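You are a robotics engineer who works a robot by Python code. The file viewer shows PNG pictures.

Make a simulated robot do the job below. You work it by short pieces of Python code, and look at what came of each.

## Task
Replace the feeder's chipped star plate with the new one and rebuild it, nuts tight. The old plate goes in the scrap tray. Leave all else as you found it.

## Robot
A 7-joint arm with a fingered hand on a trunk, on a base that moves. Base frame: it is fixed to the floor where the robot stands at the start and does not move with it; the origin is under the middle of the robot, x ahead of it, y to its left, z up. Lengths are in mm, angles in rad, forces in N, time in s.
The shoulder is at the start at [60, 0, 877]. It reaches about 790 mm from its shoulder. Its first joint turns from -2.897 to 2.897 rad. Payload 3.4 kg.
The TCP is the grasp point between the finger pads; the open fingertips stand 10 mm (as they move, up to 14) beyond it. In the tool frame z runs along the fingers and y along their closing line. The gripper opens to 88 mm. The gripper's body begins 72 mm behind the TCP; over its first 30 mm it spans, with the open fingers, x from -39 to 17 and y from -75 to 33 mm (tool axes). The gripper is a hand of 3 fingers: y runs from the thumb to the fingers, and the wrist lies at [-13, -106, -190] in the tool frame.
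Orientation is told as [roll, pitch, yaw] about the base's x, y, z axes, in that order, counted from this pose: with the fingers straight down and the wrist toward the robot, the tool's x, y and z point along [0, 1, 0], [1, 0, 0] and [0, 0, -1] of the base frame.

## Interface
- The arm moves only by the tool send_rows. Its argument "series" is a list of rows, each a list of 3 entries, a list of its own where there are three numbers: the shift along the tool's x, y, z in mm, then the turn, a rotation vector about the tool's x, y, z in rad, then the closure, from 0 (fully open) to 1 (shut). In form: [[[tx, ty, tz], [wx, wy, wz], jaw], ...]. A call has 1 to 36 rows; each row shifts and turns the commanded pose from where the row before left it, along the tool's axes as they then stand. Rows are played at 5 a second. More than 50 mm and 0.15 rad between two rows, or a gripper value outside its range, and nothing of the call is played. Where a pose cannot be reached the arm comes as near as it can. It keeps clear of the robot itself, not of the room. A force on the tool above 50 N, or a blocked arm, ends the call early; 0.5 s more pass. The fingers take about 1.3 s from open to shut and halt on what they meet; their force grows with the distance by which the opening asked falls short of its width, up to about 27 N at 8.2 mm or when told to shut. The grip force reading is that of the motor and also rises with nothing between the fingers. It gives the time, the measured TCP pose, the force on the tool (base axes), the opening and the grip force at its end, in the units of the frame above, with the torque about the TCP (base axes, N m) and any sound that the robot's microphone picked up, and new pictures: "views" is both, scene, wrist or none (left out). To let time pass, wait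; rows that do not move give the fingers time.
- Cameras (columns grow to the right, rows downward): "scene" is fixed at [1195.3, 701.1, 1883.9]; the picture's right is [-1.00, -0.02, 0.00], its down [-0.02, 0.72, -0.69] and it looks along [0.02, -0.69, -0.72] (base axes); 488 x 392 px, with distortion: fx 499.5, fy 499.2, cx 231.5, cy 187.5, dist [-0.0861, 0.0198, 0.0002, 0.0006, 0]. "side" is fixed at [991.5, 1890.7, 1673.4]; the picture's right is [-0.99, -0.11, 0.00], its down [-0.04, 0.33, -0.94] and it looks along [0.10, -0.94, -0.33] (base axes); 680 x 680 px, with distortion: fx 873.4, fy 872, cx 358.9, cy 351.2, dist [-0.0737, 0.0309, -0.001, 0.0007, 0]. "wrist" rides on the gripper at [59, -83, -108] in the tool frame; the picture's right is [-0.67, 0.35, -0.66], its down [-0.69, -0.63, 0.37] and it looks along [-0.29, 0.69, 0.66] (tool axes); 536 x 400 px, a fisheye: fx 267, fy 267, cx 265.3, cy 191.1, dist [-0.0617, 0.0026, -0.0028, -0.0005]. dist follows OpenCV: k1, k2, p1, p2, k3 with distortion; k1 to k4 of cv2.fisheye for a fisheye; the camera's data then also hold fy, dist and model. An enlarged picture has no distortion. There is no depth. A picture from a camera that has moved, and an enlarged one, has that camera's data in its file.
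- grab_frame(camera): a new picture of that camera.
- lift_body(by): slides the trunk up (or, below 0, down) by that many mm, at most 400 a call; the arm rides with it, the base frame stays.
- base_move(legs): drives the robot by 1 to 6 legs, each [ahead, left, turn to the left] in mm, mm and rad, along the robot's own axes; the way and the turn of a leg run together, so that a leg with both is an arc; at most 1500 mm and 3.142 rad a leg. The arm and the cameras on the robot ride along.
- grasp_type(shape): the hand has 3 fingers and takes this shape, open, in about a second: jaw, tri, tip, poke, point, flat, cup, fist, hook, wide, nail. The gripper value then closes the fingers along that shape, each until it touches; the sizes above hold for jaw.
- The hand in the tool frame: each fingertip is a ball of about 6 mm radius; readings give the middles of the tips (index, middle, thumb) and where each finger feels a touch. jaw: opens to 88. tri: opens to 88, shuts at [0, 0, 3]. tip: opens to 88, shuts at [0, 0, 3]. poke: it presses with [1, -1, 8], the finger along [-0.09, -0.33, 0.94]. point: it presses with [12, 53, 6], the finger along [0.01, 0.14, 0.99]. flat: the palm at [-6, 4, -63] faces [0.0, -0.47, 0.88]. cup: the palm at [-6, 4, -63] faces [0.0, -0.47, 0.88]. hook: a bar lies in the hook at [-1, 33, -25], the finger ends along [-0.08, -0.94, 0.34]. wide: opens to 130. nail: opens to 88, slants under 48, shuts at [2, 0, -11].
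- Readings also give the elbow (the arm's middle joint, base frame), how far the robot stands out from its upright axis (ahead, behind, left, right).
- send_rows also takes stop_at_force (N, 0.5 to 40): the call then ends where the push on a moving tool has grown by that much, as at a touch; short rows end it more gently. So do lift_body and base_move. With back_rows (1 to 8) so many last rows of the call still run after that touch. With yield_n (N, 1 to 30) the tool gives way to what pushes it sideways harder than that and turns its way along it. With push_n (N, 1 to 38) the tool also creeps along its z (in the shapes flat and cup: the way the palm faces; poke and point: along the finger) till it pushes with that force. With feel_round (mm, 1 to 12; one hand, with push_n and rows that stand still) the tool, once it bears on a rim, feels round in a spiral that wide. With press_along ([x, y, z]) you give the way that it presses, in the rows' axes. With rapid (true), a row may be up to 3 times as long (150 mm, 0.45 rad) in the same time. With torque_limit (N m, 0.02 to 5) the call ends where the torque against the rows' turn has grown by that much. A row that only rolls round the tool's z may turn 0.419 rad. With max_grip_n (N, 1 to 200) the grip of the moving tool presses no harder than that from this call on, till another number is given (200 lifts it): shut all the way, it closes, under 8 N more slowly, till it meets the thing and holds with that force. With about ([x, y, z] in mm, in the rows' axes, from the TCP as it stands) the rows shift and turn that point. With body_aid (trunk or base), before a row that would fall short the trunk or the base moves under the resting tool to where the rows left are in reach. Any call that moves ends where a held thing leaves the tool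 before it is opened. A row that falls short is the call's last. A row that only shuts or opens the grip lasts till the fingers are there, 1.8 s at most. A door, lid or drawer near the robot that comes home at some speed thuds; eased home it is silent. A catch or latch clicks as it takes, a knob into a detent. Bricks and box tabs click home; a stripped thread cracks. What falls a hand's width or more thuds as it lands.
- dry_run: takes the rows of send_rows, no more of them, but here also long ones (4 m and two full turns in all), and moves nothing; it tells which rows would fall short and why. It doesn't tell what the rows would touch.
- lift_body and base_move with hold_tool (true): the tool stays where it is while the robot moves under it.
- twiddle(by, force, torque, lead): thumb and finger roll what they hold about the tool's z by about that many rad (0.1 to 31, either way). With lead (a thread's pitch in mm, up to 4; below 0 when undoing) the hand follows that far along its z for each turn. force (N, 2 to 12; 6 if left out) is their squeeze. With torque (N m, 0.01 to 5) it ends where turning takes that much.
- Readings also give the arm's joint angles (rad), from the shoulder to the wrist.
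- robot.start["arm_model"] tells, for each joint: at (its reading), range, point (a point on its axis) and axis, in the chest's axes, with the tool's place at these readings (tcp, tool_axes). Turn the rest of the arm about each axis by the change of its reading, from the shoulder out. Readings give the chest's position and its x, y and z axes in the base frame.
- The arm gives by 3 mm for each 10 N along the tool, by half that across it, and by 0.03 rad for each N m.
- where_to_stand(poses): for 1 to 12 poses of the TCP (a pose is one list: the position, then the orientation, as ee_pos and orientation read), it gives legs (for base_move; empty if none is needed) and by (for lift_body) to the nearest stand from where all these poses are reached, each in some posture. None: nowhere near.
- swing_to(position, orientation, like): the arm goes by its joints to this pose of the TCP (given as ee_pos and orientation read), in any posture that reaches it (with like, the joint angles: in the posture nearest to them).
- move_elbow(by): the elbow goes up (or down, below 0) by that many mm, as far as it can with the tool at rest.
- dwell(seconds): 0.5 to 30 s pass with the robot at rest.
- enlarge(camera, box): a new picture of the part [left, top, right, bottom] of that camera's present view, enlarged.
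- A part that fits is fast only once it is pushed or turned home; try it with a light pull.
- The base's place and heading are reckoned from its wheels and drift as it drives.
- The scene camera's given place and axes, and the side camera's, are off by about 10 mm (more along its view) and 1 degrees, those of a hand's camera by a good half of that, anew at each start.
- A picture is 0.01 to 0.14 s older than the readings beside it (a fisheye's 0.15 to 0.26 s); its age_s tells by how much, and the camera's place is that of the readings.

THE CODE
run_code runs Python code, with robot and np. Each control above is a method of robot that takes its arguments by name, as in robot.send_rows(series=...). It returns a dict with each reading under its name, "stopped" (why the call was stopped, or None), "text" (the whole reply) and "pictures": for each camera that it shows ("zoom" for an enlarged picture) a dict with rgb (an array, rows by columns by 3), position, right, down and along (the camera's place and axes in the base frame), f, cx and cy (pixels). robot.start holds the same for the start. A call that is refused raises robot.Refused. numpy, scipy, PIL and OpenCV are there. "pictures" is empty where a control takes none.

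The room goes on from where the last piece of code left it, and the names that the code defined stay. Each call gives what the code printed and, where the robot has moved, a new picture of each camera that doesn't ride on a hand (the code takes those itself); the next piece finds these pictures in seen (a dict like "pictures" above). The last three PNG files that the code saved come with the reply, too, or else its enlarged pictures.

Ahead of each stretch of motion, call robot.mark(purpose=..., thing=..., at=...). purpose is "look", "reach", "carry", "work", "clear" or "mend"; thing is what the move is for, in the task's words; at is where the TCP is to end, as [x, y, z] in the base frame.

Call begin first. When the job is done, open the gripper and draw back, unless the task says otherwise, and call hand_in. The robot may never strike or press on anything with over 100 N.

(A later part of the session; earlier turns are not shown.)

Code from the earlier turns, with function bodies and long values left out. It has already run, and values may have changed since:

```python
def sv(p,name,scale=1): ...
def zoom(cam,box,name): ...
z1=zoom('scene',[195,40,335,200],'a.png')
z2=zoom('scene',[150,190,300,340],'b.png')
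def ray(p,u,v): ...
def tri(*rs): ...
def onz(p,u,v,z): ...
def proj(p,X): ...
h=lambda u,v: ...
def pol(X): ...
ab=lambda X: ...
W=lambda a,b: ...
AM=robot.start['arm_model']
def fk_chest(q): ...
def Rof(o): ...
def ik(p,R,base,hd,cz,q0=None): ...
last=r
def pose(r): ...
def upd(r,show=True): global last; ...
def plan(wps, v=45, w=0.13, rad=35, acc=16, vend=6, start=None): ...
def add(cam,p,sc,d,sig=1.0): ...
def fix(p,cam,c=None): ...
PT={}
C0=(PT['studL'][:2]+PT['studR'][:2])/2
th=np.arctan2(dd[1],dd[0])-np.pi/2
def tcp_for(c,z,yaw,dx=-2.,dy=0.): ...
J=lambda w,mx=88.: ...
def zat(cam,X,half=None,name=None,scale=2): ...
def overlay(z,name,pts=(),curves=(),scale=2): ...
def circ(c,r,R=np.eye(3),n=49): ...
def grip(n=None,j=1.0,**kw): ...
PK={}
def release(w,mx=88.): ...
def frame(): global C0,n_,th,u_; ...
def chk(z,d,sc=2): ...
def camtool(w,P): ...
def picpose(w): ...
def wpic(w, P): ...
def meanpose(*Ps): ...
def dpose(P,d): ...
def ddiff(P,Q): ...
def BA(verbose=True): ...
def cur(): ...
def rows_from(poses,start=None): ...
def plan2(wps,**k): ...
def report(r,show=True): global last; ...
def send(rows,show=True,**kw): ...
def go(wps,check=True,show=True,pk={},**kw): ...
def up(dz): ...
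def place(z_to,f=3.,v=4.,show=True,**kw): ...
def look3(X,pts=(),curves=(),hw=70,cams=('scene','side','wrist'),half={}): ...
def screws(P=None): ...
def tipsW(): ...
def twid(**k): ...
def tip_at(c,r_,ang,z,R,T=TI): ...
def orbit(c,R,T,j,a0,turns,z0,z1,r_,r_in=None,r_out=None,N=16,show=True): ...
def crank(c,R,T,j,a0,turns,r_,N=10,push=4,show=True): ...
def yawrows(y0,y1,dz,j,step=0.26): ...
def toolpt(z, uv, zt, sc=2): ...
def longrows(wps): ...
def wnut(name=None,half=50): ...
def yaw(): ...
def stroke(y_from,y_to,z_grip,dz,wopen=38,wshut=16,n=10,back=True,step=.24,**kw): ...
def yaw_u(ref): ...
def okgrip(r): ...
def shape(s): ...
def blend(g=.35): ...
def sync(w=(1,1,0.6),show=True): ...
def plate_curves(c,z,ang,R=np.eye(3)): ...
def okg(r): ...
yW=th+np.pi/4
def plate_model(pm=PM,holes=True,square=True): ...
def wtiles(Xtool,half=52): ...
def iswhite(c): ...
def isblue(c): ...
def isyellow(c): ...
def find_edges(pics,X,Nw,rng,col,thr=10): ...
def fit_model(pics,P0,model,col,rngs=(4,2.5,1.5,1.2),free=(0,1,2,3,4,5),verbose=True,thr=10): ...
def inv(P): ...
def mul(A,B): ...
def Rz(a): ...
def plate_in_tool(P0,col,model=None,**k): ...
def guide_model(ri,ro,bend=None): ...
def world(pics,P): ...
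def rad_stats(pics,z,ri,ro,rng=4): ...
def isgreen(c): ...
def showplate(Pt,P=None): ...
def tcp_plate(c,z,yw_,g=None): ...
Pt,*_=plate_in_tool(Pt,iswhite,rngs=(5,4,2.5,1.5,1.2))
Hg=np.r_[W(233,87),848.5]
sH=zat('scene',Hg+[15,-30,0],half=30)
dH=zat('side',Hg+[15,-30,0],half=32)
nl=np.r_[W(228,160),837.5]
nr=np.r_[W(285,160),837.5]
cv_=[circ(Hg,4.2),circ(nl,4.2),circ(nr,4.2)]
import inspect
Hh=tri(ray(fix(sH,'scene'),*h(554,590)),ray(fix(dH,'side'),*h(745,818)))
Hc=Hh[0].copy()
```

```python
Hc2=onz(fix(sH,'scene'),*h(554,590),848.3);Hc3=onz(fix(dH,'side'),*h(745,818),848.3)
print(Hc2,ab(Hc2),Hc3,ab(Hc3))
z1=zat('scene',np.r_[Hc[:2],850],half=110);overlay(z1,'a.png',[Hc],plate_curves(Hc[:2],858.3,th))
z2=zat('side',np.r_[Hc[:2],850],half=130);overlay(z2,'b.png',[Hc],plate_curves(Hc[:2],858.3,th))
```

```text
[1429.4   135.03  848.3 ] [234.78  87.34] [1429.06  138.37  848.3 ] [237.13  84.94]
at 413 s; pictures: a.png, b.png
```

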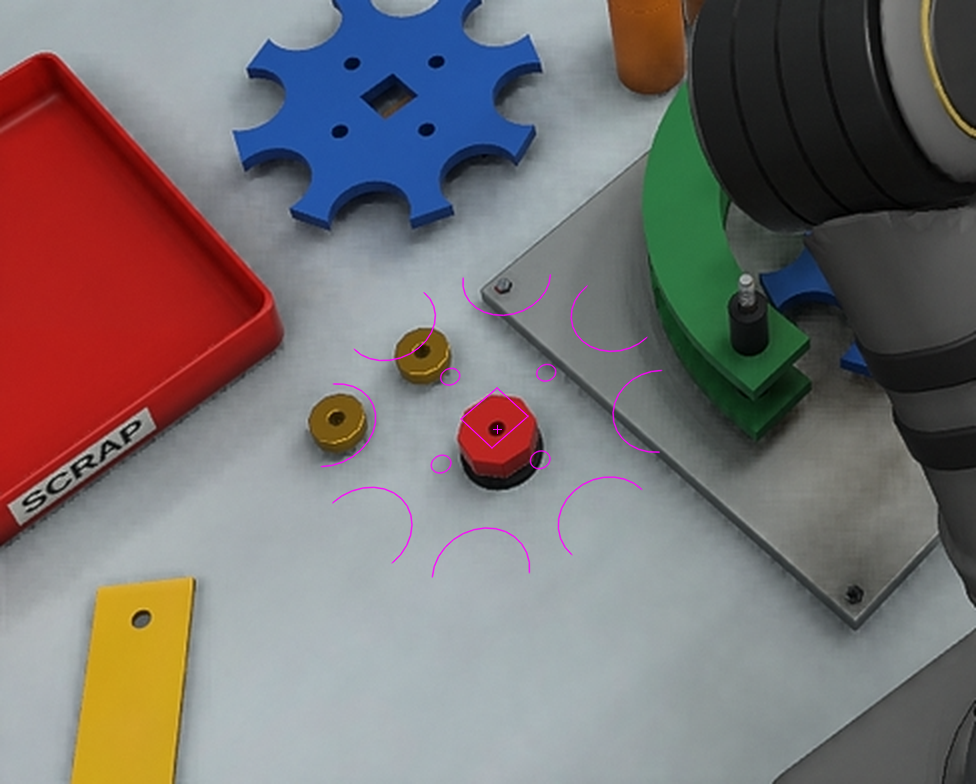

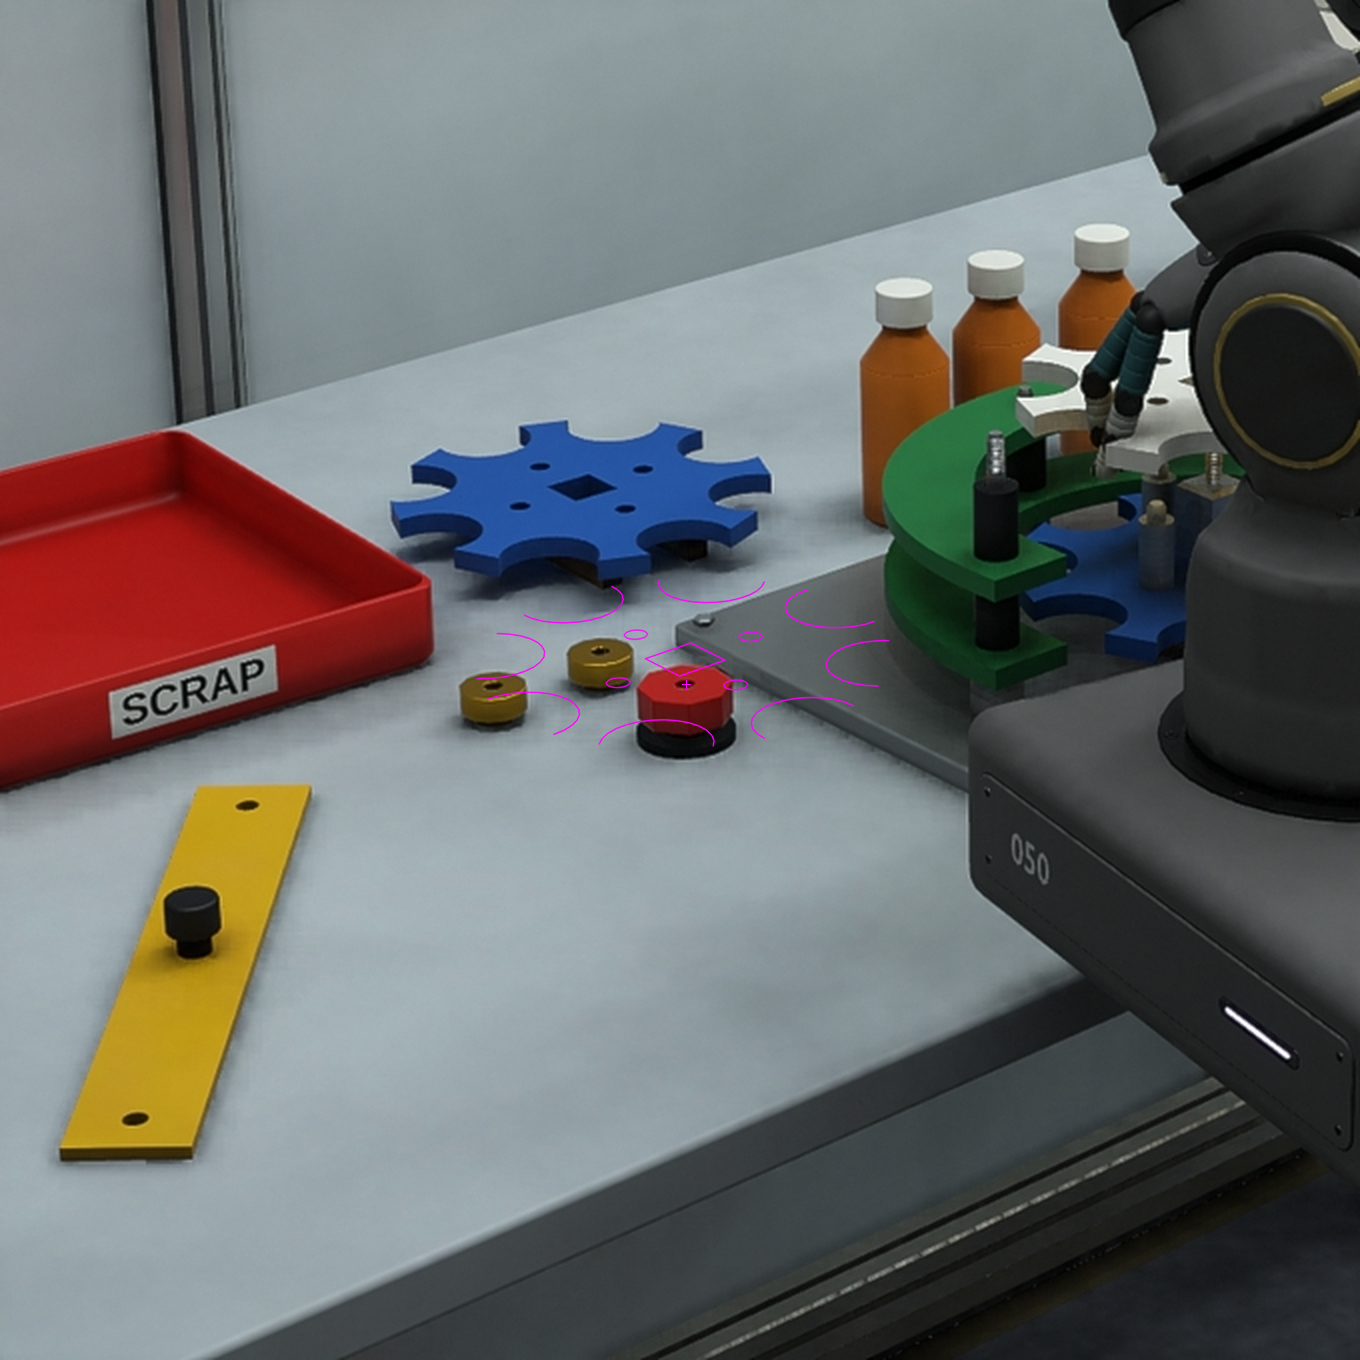

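```python
cW=W(236.5,88.5)
R=Rof([0,0,yW]);off=R@np.array([Pt[0][0],Pt[0][1],0])
TW=np.r_[cW[:2],846.3]-off;print(TW,ab(TW))
robot.mark(purpose='carry',thing='white star plate',at=[float(x) for x in TW])
p0=cur()[0]
r=go([(np.r_[p0[:2],990],yW,1.0),(np.r_[TW[:2],990],yW,1.0),(np.r_[TW[:2],864],yW,1.0)],pk=dict(v=26,rad=22))
Pn=plate_in_tool(mul(cur(),Pt),iswhite)
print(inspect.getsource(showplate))
```

```text
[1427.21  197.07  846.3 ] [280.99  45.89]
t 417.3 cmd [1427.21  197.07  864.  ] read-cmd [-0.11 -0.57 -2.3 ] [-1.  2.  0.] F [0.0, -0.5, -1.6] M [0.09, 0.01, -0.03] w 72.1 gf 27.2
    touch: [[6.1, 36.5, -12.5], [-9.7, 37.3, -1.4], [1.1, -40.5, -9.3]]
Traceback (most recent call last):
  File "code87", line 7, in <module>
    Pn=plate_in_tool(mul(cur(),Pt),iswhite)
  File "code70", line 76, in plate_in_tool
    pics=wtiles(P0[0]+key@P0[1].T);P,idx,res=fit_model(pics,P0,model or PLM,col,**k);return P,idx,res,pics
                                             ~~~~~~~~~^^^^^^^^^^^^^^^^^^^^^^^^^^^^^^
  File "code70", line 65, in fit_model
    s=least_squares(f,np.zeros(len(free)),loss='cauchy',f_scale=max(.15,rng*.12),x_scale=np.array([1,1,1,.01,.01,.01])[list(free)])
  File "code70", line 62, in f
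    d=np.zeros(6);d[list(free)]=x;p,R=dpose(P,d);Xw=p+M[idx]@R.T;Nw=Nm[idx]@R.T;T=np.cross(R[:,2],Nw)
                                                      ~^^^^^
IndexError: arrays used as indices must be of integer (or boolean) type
at 417 s; pictures: scene, side, 538_zoom.png
```

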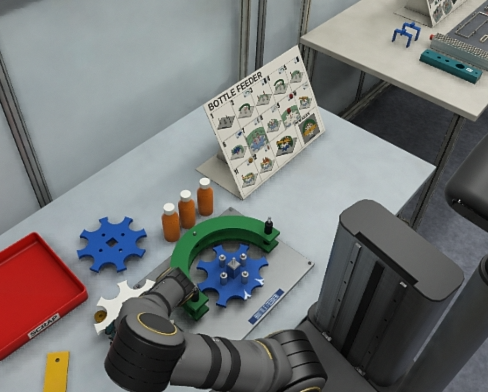

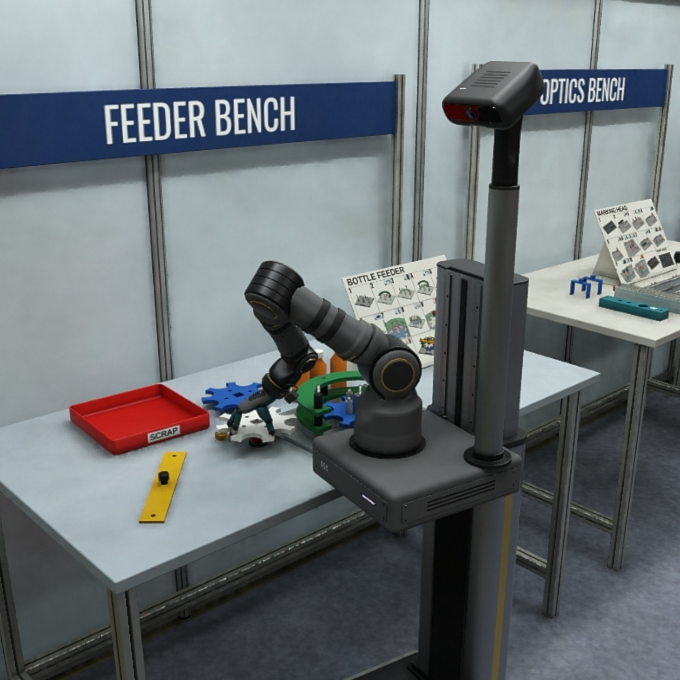

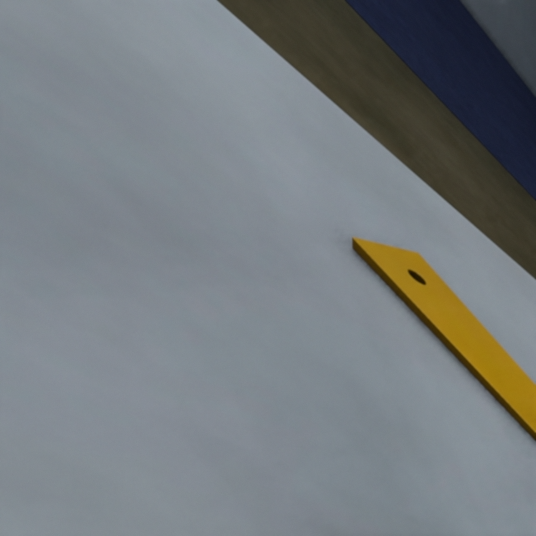

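```python
Pn,idx,res,pics=plate_in_tool(Pt,iswhite); showplate(Pn)
z2=zat('side',np.r_[Hc[:2],860],half=60);Pw=mul(cur(),Pn);overlay(z2,'b.png',[Hc],plate_curves(Pw[0][:2],Pw[0][2],th))
wz=robot.grab_frame(camera='wrist')['pictures']['wrist'];sv(wz,'c.png',2)
```

```text
fit n 389 med|r| 0.1 inl 0.96
in tool [-62.21  -0.6  -12.21] normal [  0.12   0.03 -57.3 ] | world [1432.17  135.06  876.21] ab [236.58  89.45] tilt deg [0.02 0.13] yaw-th deg 0.94
at 417 s; pictures: b.png, c.png
```

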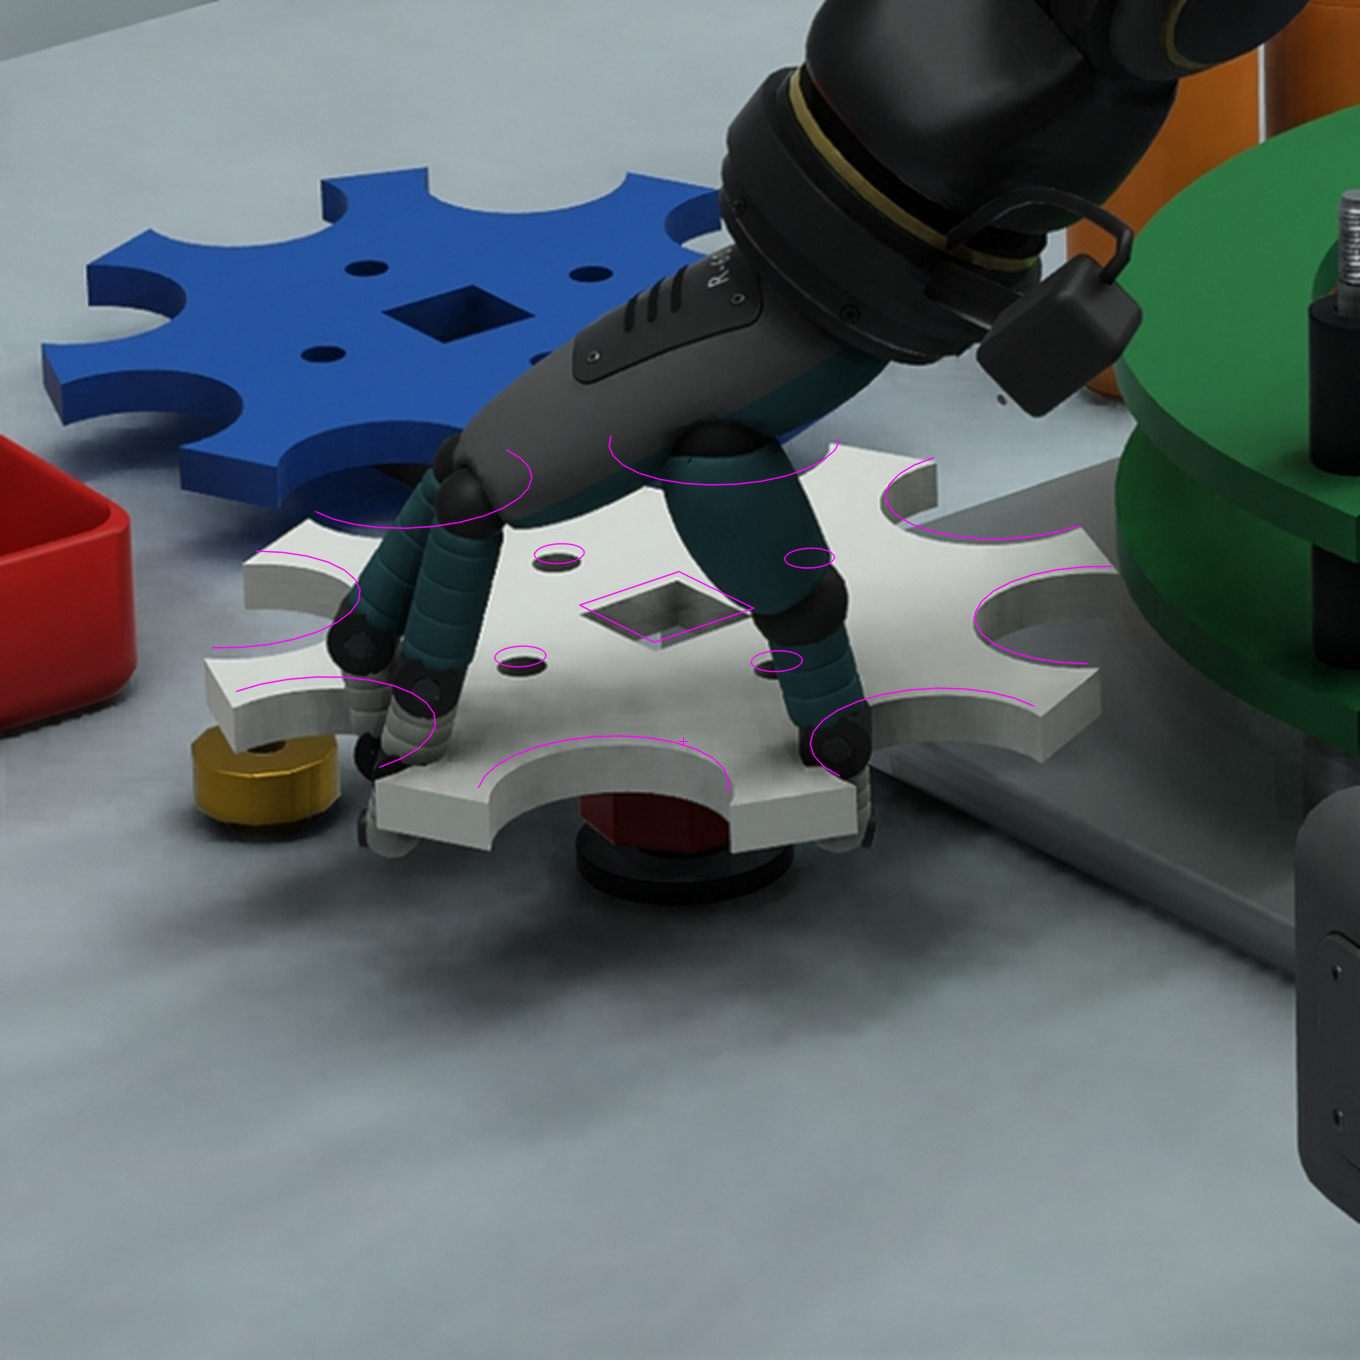

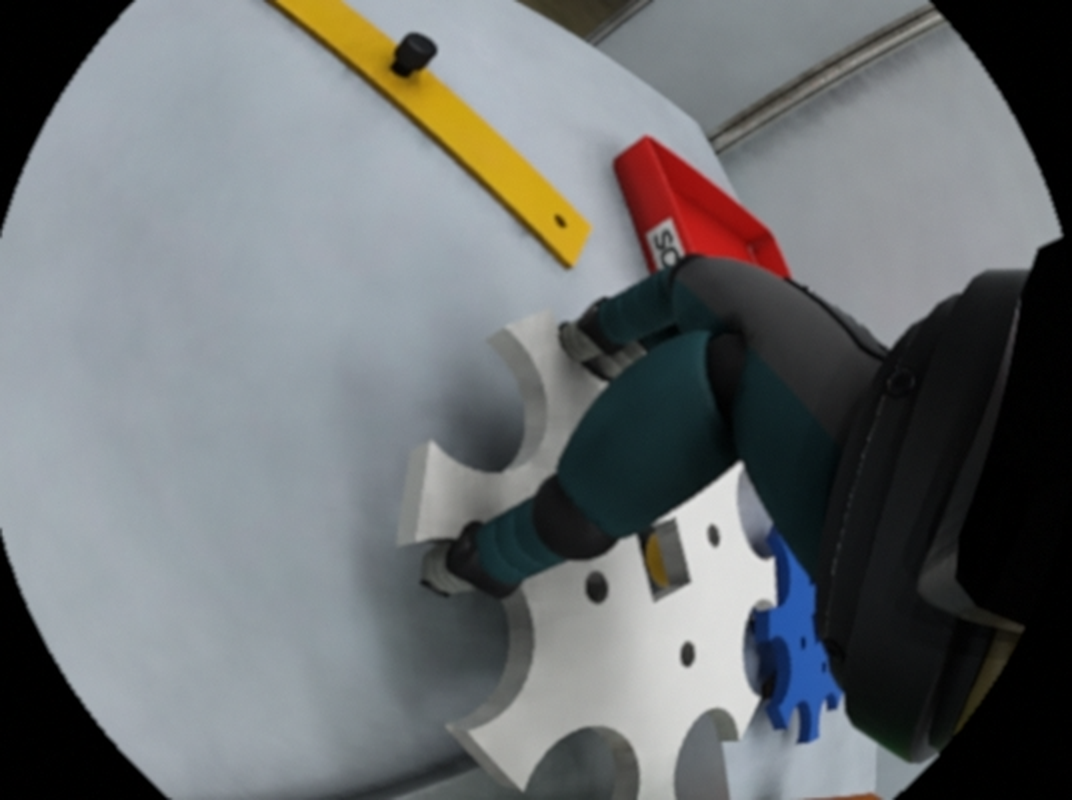

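```python
r=place(843.5,f=1.8,v=3.5)
d=robot.dwell(seconds=0.5);report(d)
z2=zat('side',np.r_[Hc[:2],855],half=56);Pw=mul(cur(),Pn);overlay(z2,'b.png',[Hc],plate_curves(Pw[0][:2],Pw[0][2],th),scale=1)
Pn2,idx,res,pics=plate_in_tool(Pn,iswhite);showplate(Pn2)
```

```text
t 419.6 cmd [1427.21  197.07  843.5 ] read-cmd [ 0.99 -1.77 -2.5 ] [-5.  2.  0.] F [-0.9, 0.3, 0.1] M [0.01, 0.02, -0.02] w 70.9 gf 27.0
    touch: [[7.1, 36.9, -13.1], [-9.8, 38.4, -4.8], [0.8, -39.1, -8.1]]
t 420.1 cmd [1427.21  197.07  843.5 ] read-cmd [ 0.79 -1.87 -2.8 ] [-5.  2.  2.] F [0.1, 0.0, -0.6] M [0.03, 0.02, 0.0] w 70.9 gf 27.0
    mean force: [0.34, 0.39, -0.15] | touch: [[5.6, 37.3, -12.9], [-10.6, 39.1, -4.3], [0.8, -38.5, -8.1]]
fit n 364 med|r| 0.106 inl 0.96
in tool [-61.95   0.84 -15.4 ] normal [  2.83  -0.75 -57.22] | world [1433.59  135.45  858.9 ] ab [237.79  90.29] tilt deg [-1.    2.75] yaw-th deg 0.89
at 420 s; pictures: scene, side, b.png
```

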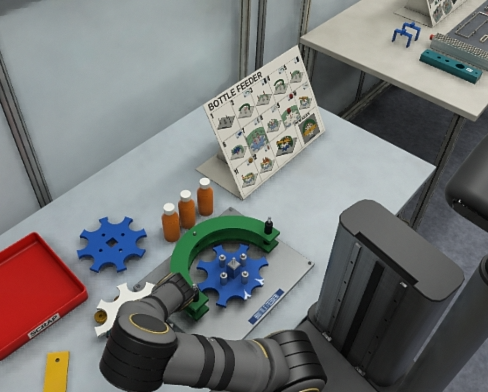

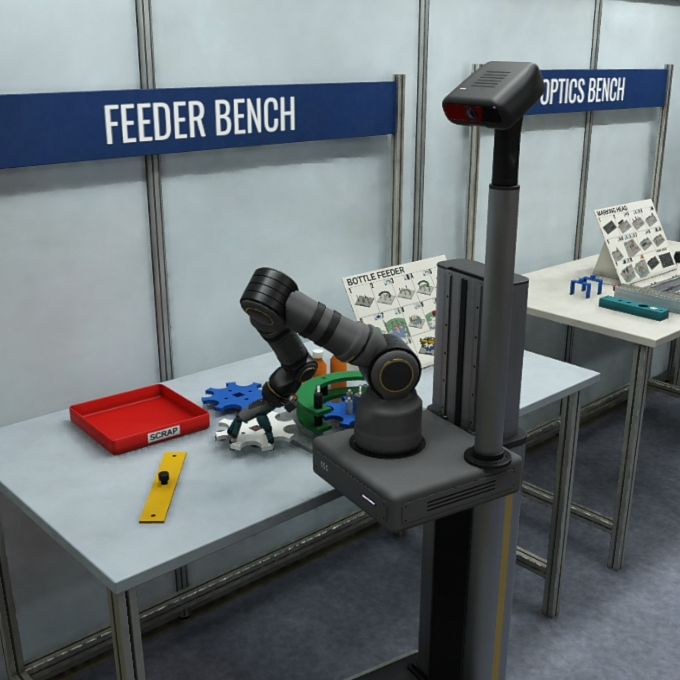

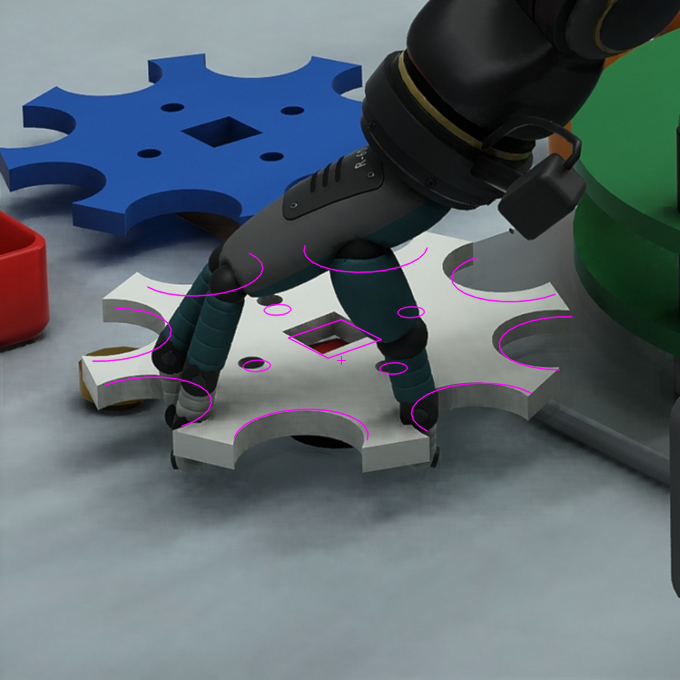

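```python
robot.mark(purpose='clear',thing='white star plate',at=[float(x) for x in up(60)])
r=send([[[0,0,-1.5],[0,0,0],0.22],[[0,0,-1.5],[0,0,0],0.15],[[0,0,0],[0,0,0],0.08],[[0,0,0],[0,0,0],0.0],[[0,0,0],[0,0,0],0.0]])
Pn3,idx,res,pics=plate_in_tool(Pn,iswhite);PWp=showplate(Pn3)
PK['white']=cur();PK['white_in']=Pn3
z2=zat('side',np.r_[Hc[:2],855],half=56,name='b.png',scale=1)
z1=zat('scene',np.r_[C0[:2],880],half=41);sp=[np.r_[W(*q)[:2],903.5] for q in [(36,0),(0,36),(-36,0),(0,-36)]];overlay(z1,'a.png',sp,plate_curves(C0[:2],865.5,th))
```

```text
t 425.0 cmd [1427.21  197.07  846.5 ] read-cmd [ 0.39 -2.47 -3.  ] [-5.  2.  0.] F [-0.7, -0.2, -0.7] M [-0.01, -0.03, 0.01] w 79.3 gf 0.0
    mean force: [-0.1, -0.08, 0.13]
fit n 385 med|r| 0.096 inl 0.97
in tool [-62.08   1.12 -11.66] normal [ -0.25   0.03 -57.3 ] | world [1433.88  135.34  858.16] ab [237.89  90.58] tilt deg [ 0.05 -0.25] yaw-th deg 1.41
at 428 s; pictures: scene, side, b.png, a.png
```

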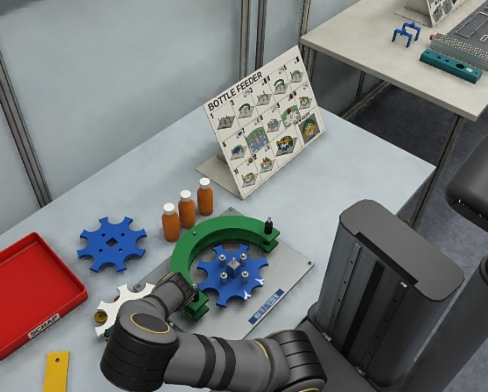

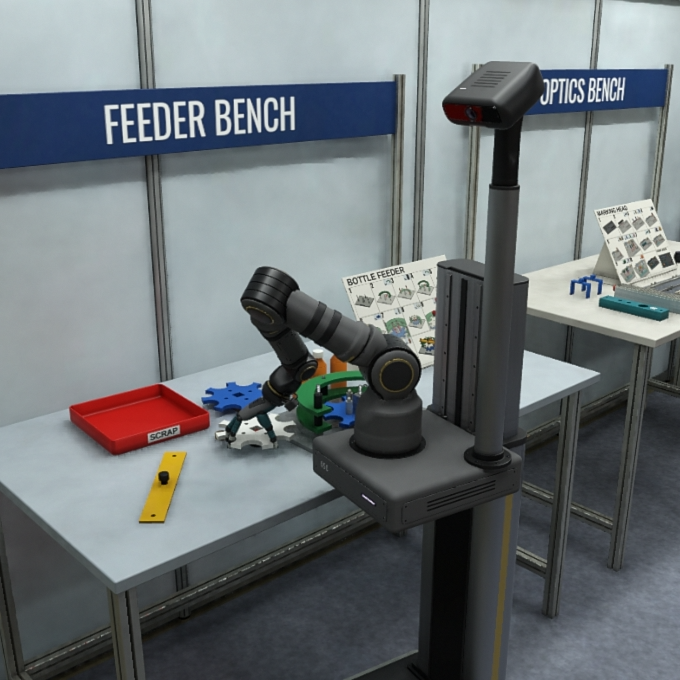

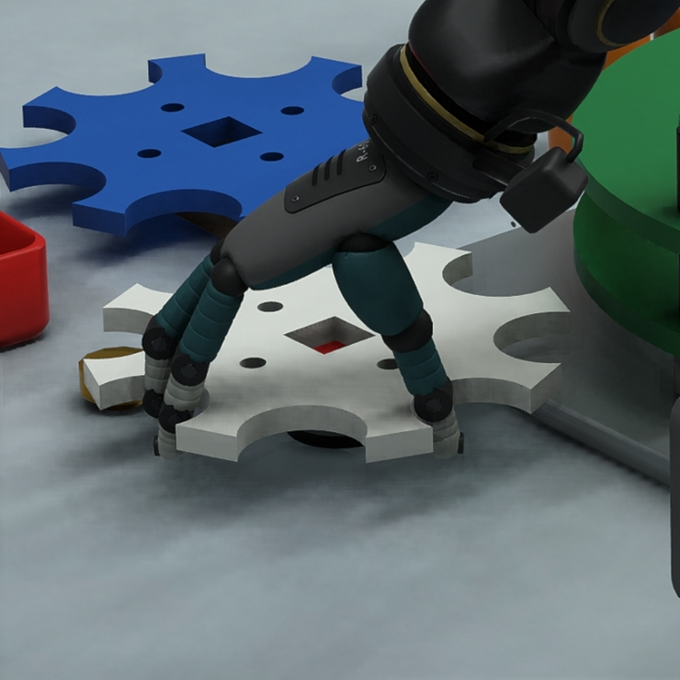

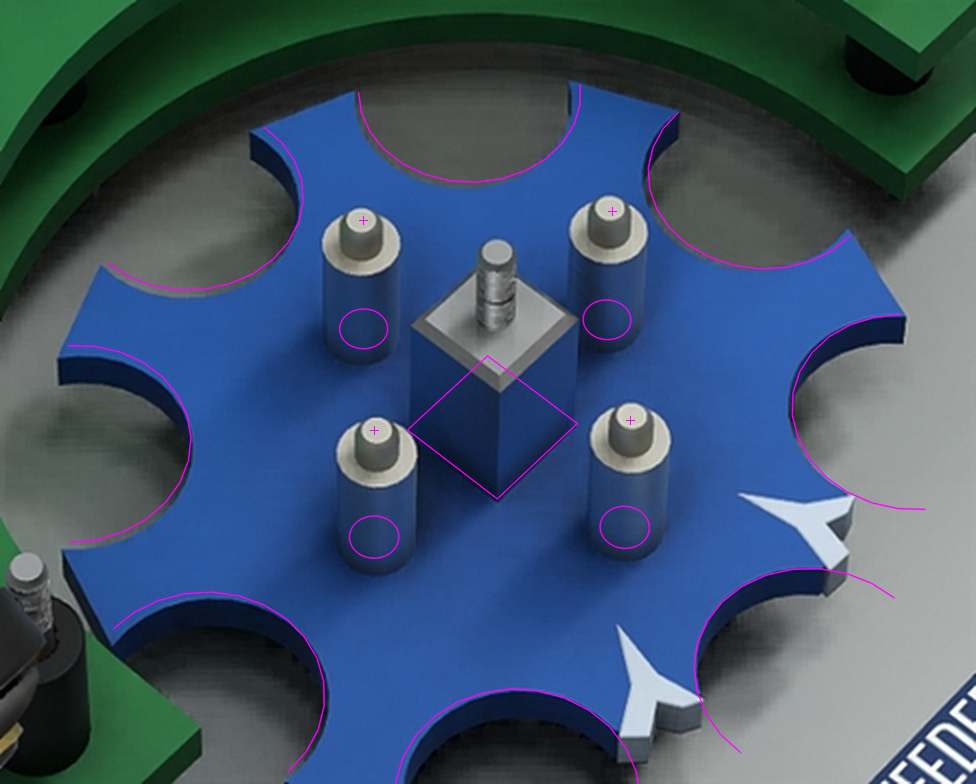

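```python
yA=th+np.pi/2; yB=th
SPP={'F':W(0,-36),'B':W(0,36),'L':W(36,0),'R':W(-36,0)}
for k,y in [('F',yA),('B',yA),('L',yB),('R',yB)]:
    q,e=ik(tcp_for(SPP[k],889,y),Rof([0,0,y]),(1070.6,316.5),0.691,1104,np.array(last['joint_angles']) if 'joint_angles' in last else None);print(k,np.round(q,2),round(e,1))
for y in (0.1,0.5,0.875):
    q,e=ik(np.r_[1531,-82,869],Rof([0,0,y]),(1070.6,316.5),0.691,1104,np.array([0.333, 0.929, -1.061, 2.365, -1.065, -1.105, 0.869]));print(y,np.round(q,2),round(e,1))
print(last.keys())
sync()
p0=cur()[0];T=tcp_for(SPP['F'],889,yA)
robot.mark(purpose='reach',thing='front spacer',at=[float(x) for x in T])
r=go([(np.r_[p0[:2],880],yW,0.0),(np.r_[p0[:2],995],yW,0.2),(np.r_[T[:2],995],yA,J(32)),(np.r_[T[:2],928],yA,J(32))],pk=dict(rad=30))
wz=robot.grab_frame(camera='wrist')['pictures']['wrist'];sv(wz,'a.png',2)
z=zat('wrist',np.r_[SPP['F'][:2],890],half=50);z['raw']=picpose(z);z=wpic(z,meanpose(cur(),pose(last),z['raw']));overlay(z,'b.png',[np.r_[v[:2],903.5] for v in SPP.values()],[circ(np.r_[v[:2],895.5],8) for v in SPP.values()]+plate_curves(C0[:2],865.5,th))
```

```text
F [ 0.09 -1.47 -1.71  1.8  -0.85  1.47 -1.71] 0.0
B [-0.19 -1.47 -1.74  1.53 -0.81  1.47 -1.71] 0.0
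L [ 0.41 -1.47 -1.69  2.46  1.3  -0.81 -2.73] 0.0
R [ 0.43 -1.47 -1.69  2.24 -1.61  0.77  0.07] 0.0
0.1 [ 1.67  1.24 -0.    0.76 -2.42 -0.94  1.69] 0.0
0.5 [ 1.63  1.53 -0.41  0.24 -2.06 -1.35  1.48] 15.4
0.875 [ 1.58  1.55 -0.78  0.24 -1.73 -1.51  1.17] 41.6
dict_keys(['stopped', 'text', 'time', 'ee_pos', 'orientation', 'ft_force', 'mean force', 'moment', 'gripper_width', 'gripper_force', 'shape', 'fingertips', 'joint angles', 'elbow', "joints allow a turn about the tool's z of", 'trunk travel left (down, up)', 'robot x, y, heading', 'stands out', 'chest position', 'chest axes', 'pictures'])
sync [ 0.39 -2.47 -3.   -5.16  1.54  0.47] [ 1.22 -1.64 -2.57 -5.45  1.75 -0.63]
t 433.8 cmd [1182.7    35.18  928.  ] read-cmd [-2.   -0.18 -0.2 ] [ 4.  2. -9.] F [0.5, -0.6, -0.9] M [-0.05, -0.01, 0.02] w 30.6 gf 0.1
at 434 s; pictures: scene, side, a.png, b.png
```

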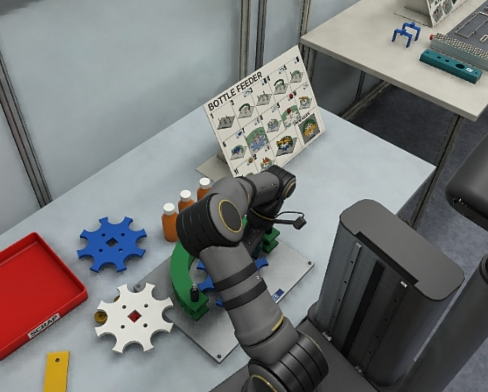

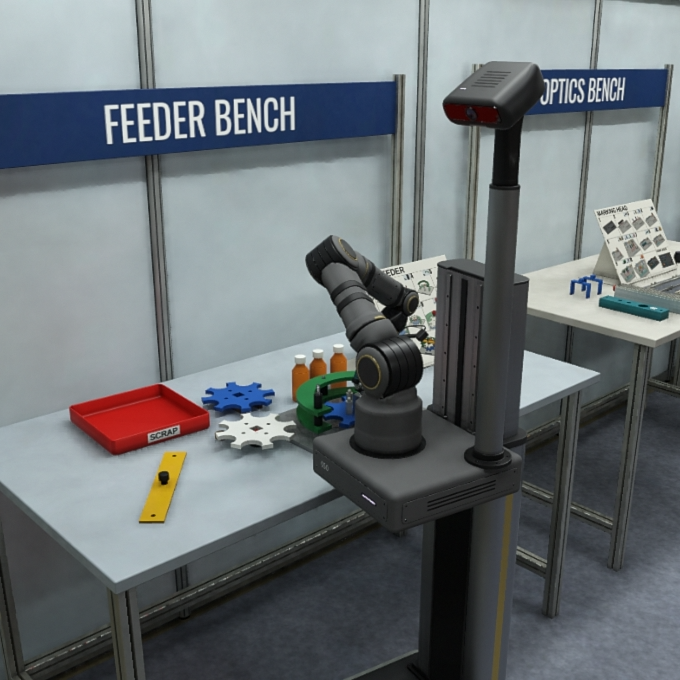

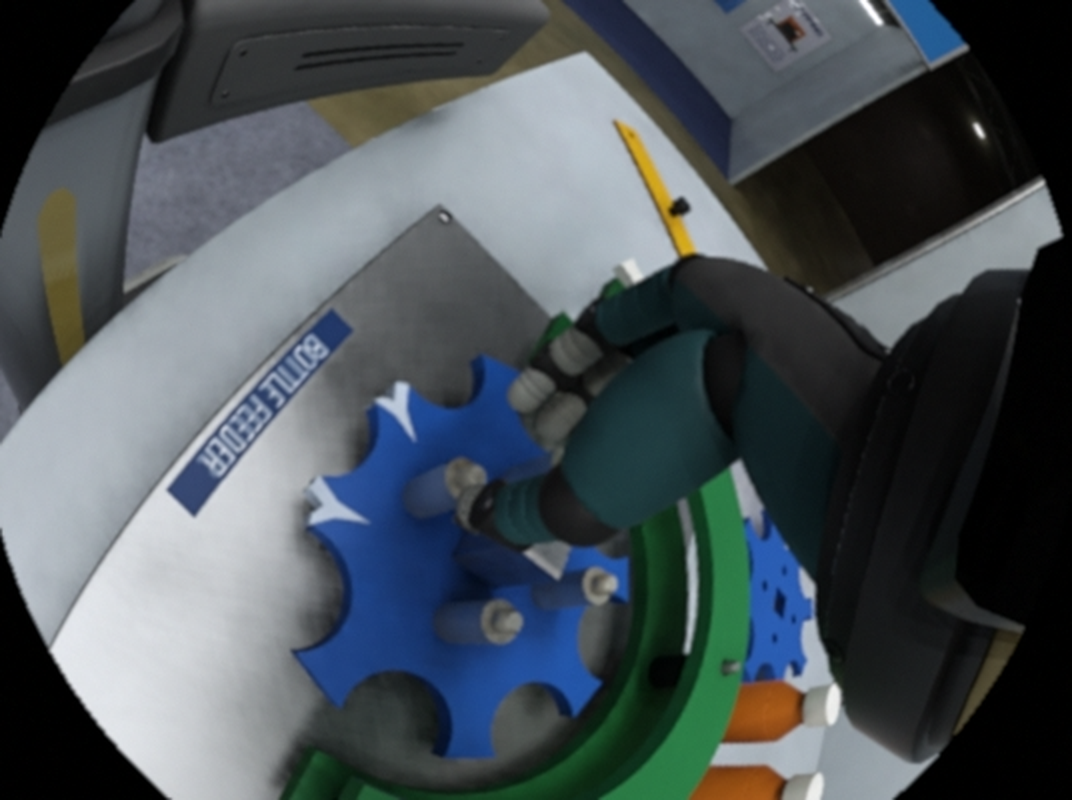

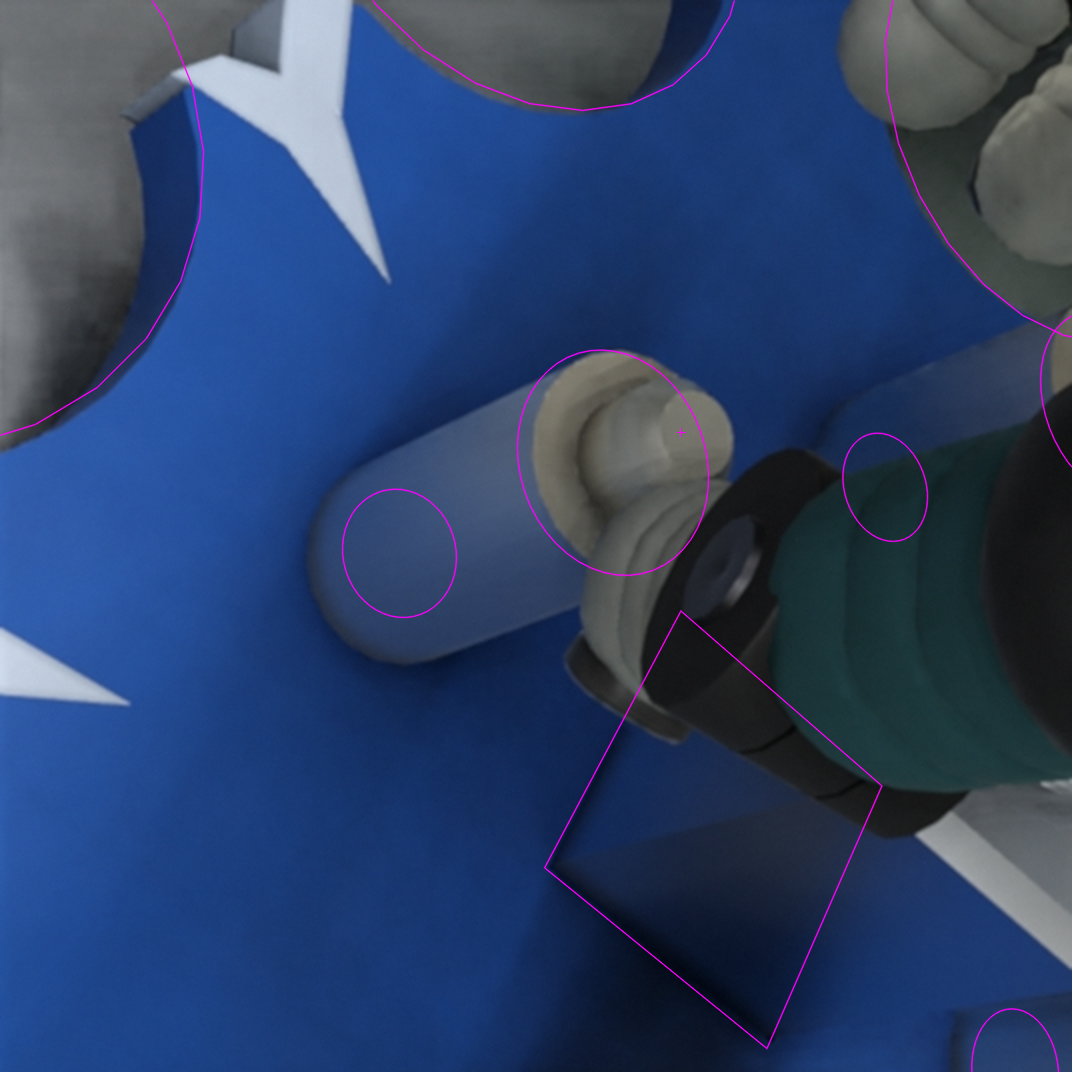

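```python
NH={k:PT[k] for k in ('nH1','nH2','nH3','nH4')}
for k,v in NH.items(): print(k,ab(v))
for y in (0.6,0.3,0.1,-0.15):
    for k in ('nH1','nH3'):
        T=tcp_for(NH[k],869,y);p0=cur()[0]
        d=robot.dry_run(series=longrows([(np.r_[p0[:2],965],yA,.7),(np.r_[T[:2],965],y,.7),(T,y,.7)]))
        print(y,k,d['text'][:330].replace('\n',' | '))
        q,e=ik(T,Rof([0,0,y]),(1070.6,316.5),0.691,1104,np.array(last['joint angles']));print('     ',np.round(q,2),round(e,1))
print(last['joint angles'],AM['range'],last['chest position'])
```

```text
nH1 [132.77 340.65]
nH2 [ 97.54 304.01]
nH3 [134.16 268.68]
nH4 [169.48 305.33]
0.6 nH1 would fall short: row 2, 3 (row 2: the arm is stretched; short by 90.0 mm and 0.052 rad; no clear posture reaches the last pose from here; it does with the base -141.0 mm ahead and -141.0 to the left; with body_aid the robot looks for a place from which the rows are in reach) | fingertips at the last pose, as now bent (base frame)
      [ 1.61  1.53 -0.44  0.24 -2.03 -1.3   1.4 ] 44.8
0.6 nH3 every row is in reach | fingertips at the last pose, as now bent (base frame): [[1518.0, -40.0, 866.0], [1526.0, -52.0, 866.0], [1484.0, -69.0, 866.0]]
      [ 1.7   1.41 -0.    0.45 -2.48 -1.37  1.37] 0.0
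0.3 nH1 would fall short: row 2, 3 (row 2: the arm is stretched; short by 55.0 mm and 0.087 rad; no clear posture reaches the last pose from here; it does with the base 0.0 mm ahead and -100.0 to the left; it does with the tool turned by [-0.506, -0.157, 0.0] rad about the base axes; with body_aid the robot looks for a place from which 
      [ 1.62  1.53 -0.33  0.24 -2.14 -1.18  1.66] 23.5
0.3 nH3 every row is in reach | fingertips at the last pose, as now bent (base frame): [[1522.0, -45.0, 866.0], [1527.0, -59.0, 866.0], [1482.0, -63.0, 866.0]]
      [ 1.7   1.14 -0.    0.94 -2.39 -1.01  1.44] 0.0
0.1 nH1 would fall short: row 2, 3 (row 2: the arm is stretched; short by 22.0 mm and 0.035 rad; no clear posture reaches the last pose from here; it does with the base -71.0 mm ahead and -71.0 to the left; it does with the tool turned by [-0.332, -0.401, 0.0] rad about the base axes; with body_aid the robot looks for a place from which
      [ 1.63  1.52 -0.19  0.24 -2.32 -1.09  1.85] 9.8
0.1 nH3 every row is in reach | fingertips at the last pose, as now bent (base frame): [[1525.0, -49.0, 866.0], [1526.0, -63.0, 866.0], [1481.0, -59.0, 866.0]]
      [ 1.69  1.04 -0.    1.13 -2.33 -0.83  1.52] 0.0
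-0.15 nH1 every row is in reach | fingertips at the last pose, as now bent (base frame): [[1580.0, -102.0, 866.0], [1578.0, -116.0, 866.0], [1536.0, -101.0, 866.0]]
      [ 1.63  1.33 -0.    0.58 -2.53 -0.83  2.03] 0.0
-0.15 nH3 every row is in reach | fingertips at the last pose, as now bent (base frame): [[1526.0, -55.0, 866.0], [1524.0, -69.0, 866.0], [1482.0, -53.0, 866.0]]
      [ 1.66  0.95 -0.    1.3  -2.26 -0.61  1.65] 0.0
[1.426, 0.853, -1.044, 1.813, -2.19, -1.66, 0.115] [[-2.86234, 2.86234], [-1.46608, 2.05949], [-2.56563, 2.56563], [0.03491, 2.56563], [-2.86234, 2.86234], [-2.00713, 2.00713], [-3.00197, 3.00197]] [1070.1, 314.8, 1104.3]
at 434 s; pictures: scene, side
```

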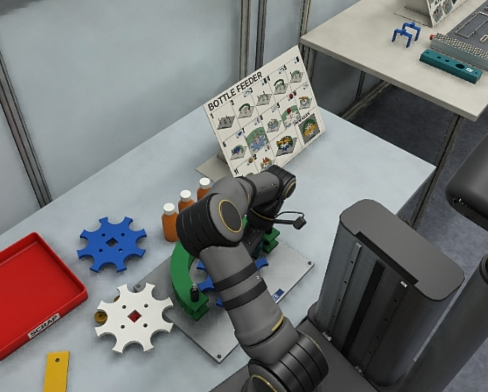

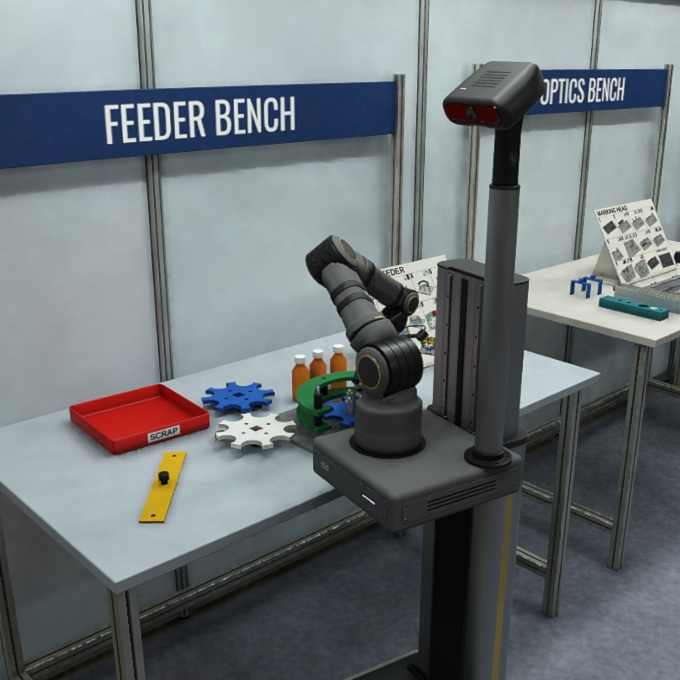

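```python
sync()
T=tcp_for(SPP['F'],889,yA)
r=go([(np.r_[T[:2],912],yA,J(32)),(T,yA,J(32))],pk=dict(v=14),stop_at_force=4) if False else go([(np.r_[T[:2],912],yA,J(32)),(T,yA,J(32))],pk=dict(v=14))
r=grip(8)
z=zat('wrist',cur()[0]+[0,0,-10],half=50);z['raw']=picpose(z);z=wpic(z,meanpose(cur(),pose(last),z['raw']));overlay(z,'b.png',[np.r_[v[:2],903.5] for v in SPP.values()],[circ(np.r_[v[:2],895.5],8) for v in SPP.values()]+[circ(np.r_[SPP['F'][:2],865.5],8)]+plate_curves(C0[:2],865.5,th))
```

```text
sync [-2.   -0.18 -0.2   4.11  1.77 -8.93] [-0.75  0.71  0.02  5.38  0.15 -6.64]
t 435.0 cmd [1182.7    35.18  889.  ] read-cmd [ 0.1  -0.18  0.  ] [-3. -2.  4.] F [0.2, 0.1, 0.2] M [-0.02, 0.01, 0.02] w 30.6 gf 0.2
t 436.6 cmd [1182.7    35.18  889.  ] read-cmd [ 0.   -0.28  0.1 ] [-5. -1.  4.] F [-0.2, -0.2, -0.7] M [0.01, 0.02, -0.02] w 9.1 gf 5.1
    mean force: [-0.08, 0.04, 0.07] | touch: [[3.2, 6.5, 2.9], [-7.2, 6.8, 3.2], [-0.1, -6.3, 3.5]]
   tips [[6.6, 10.4, 3.3], [-9.1, 11.1, 3.9], [-0.6, -11.3, 1.8]]
at 437 s; pictures: scene, side, b.png
```

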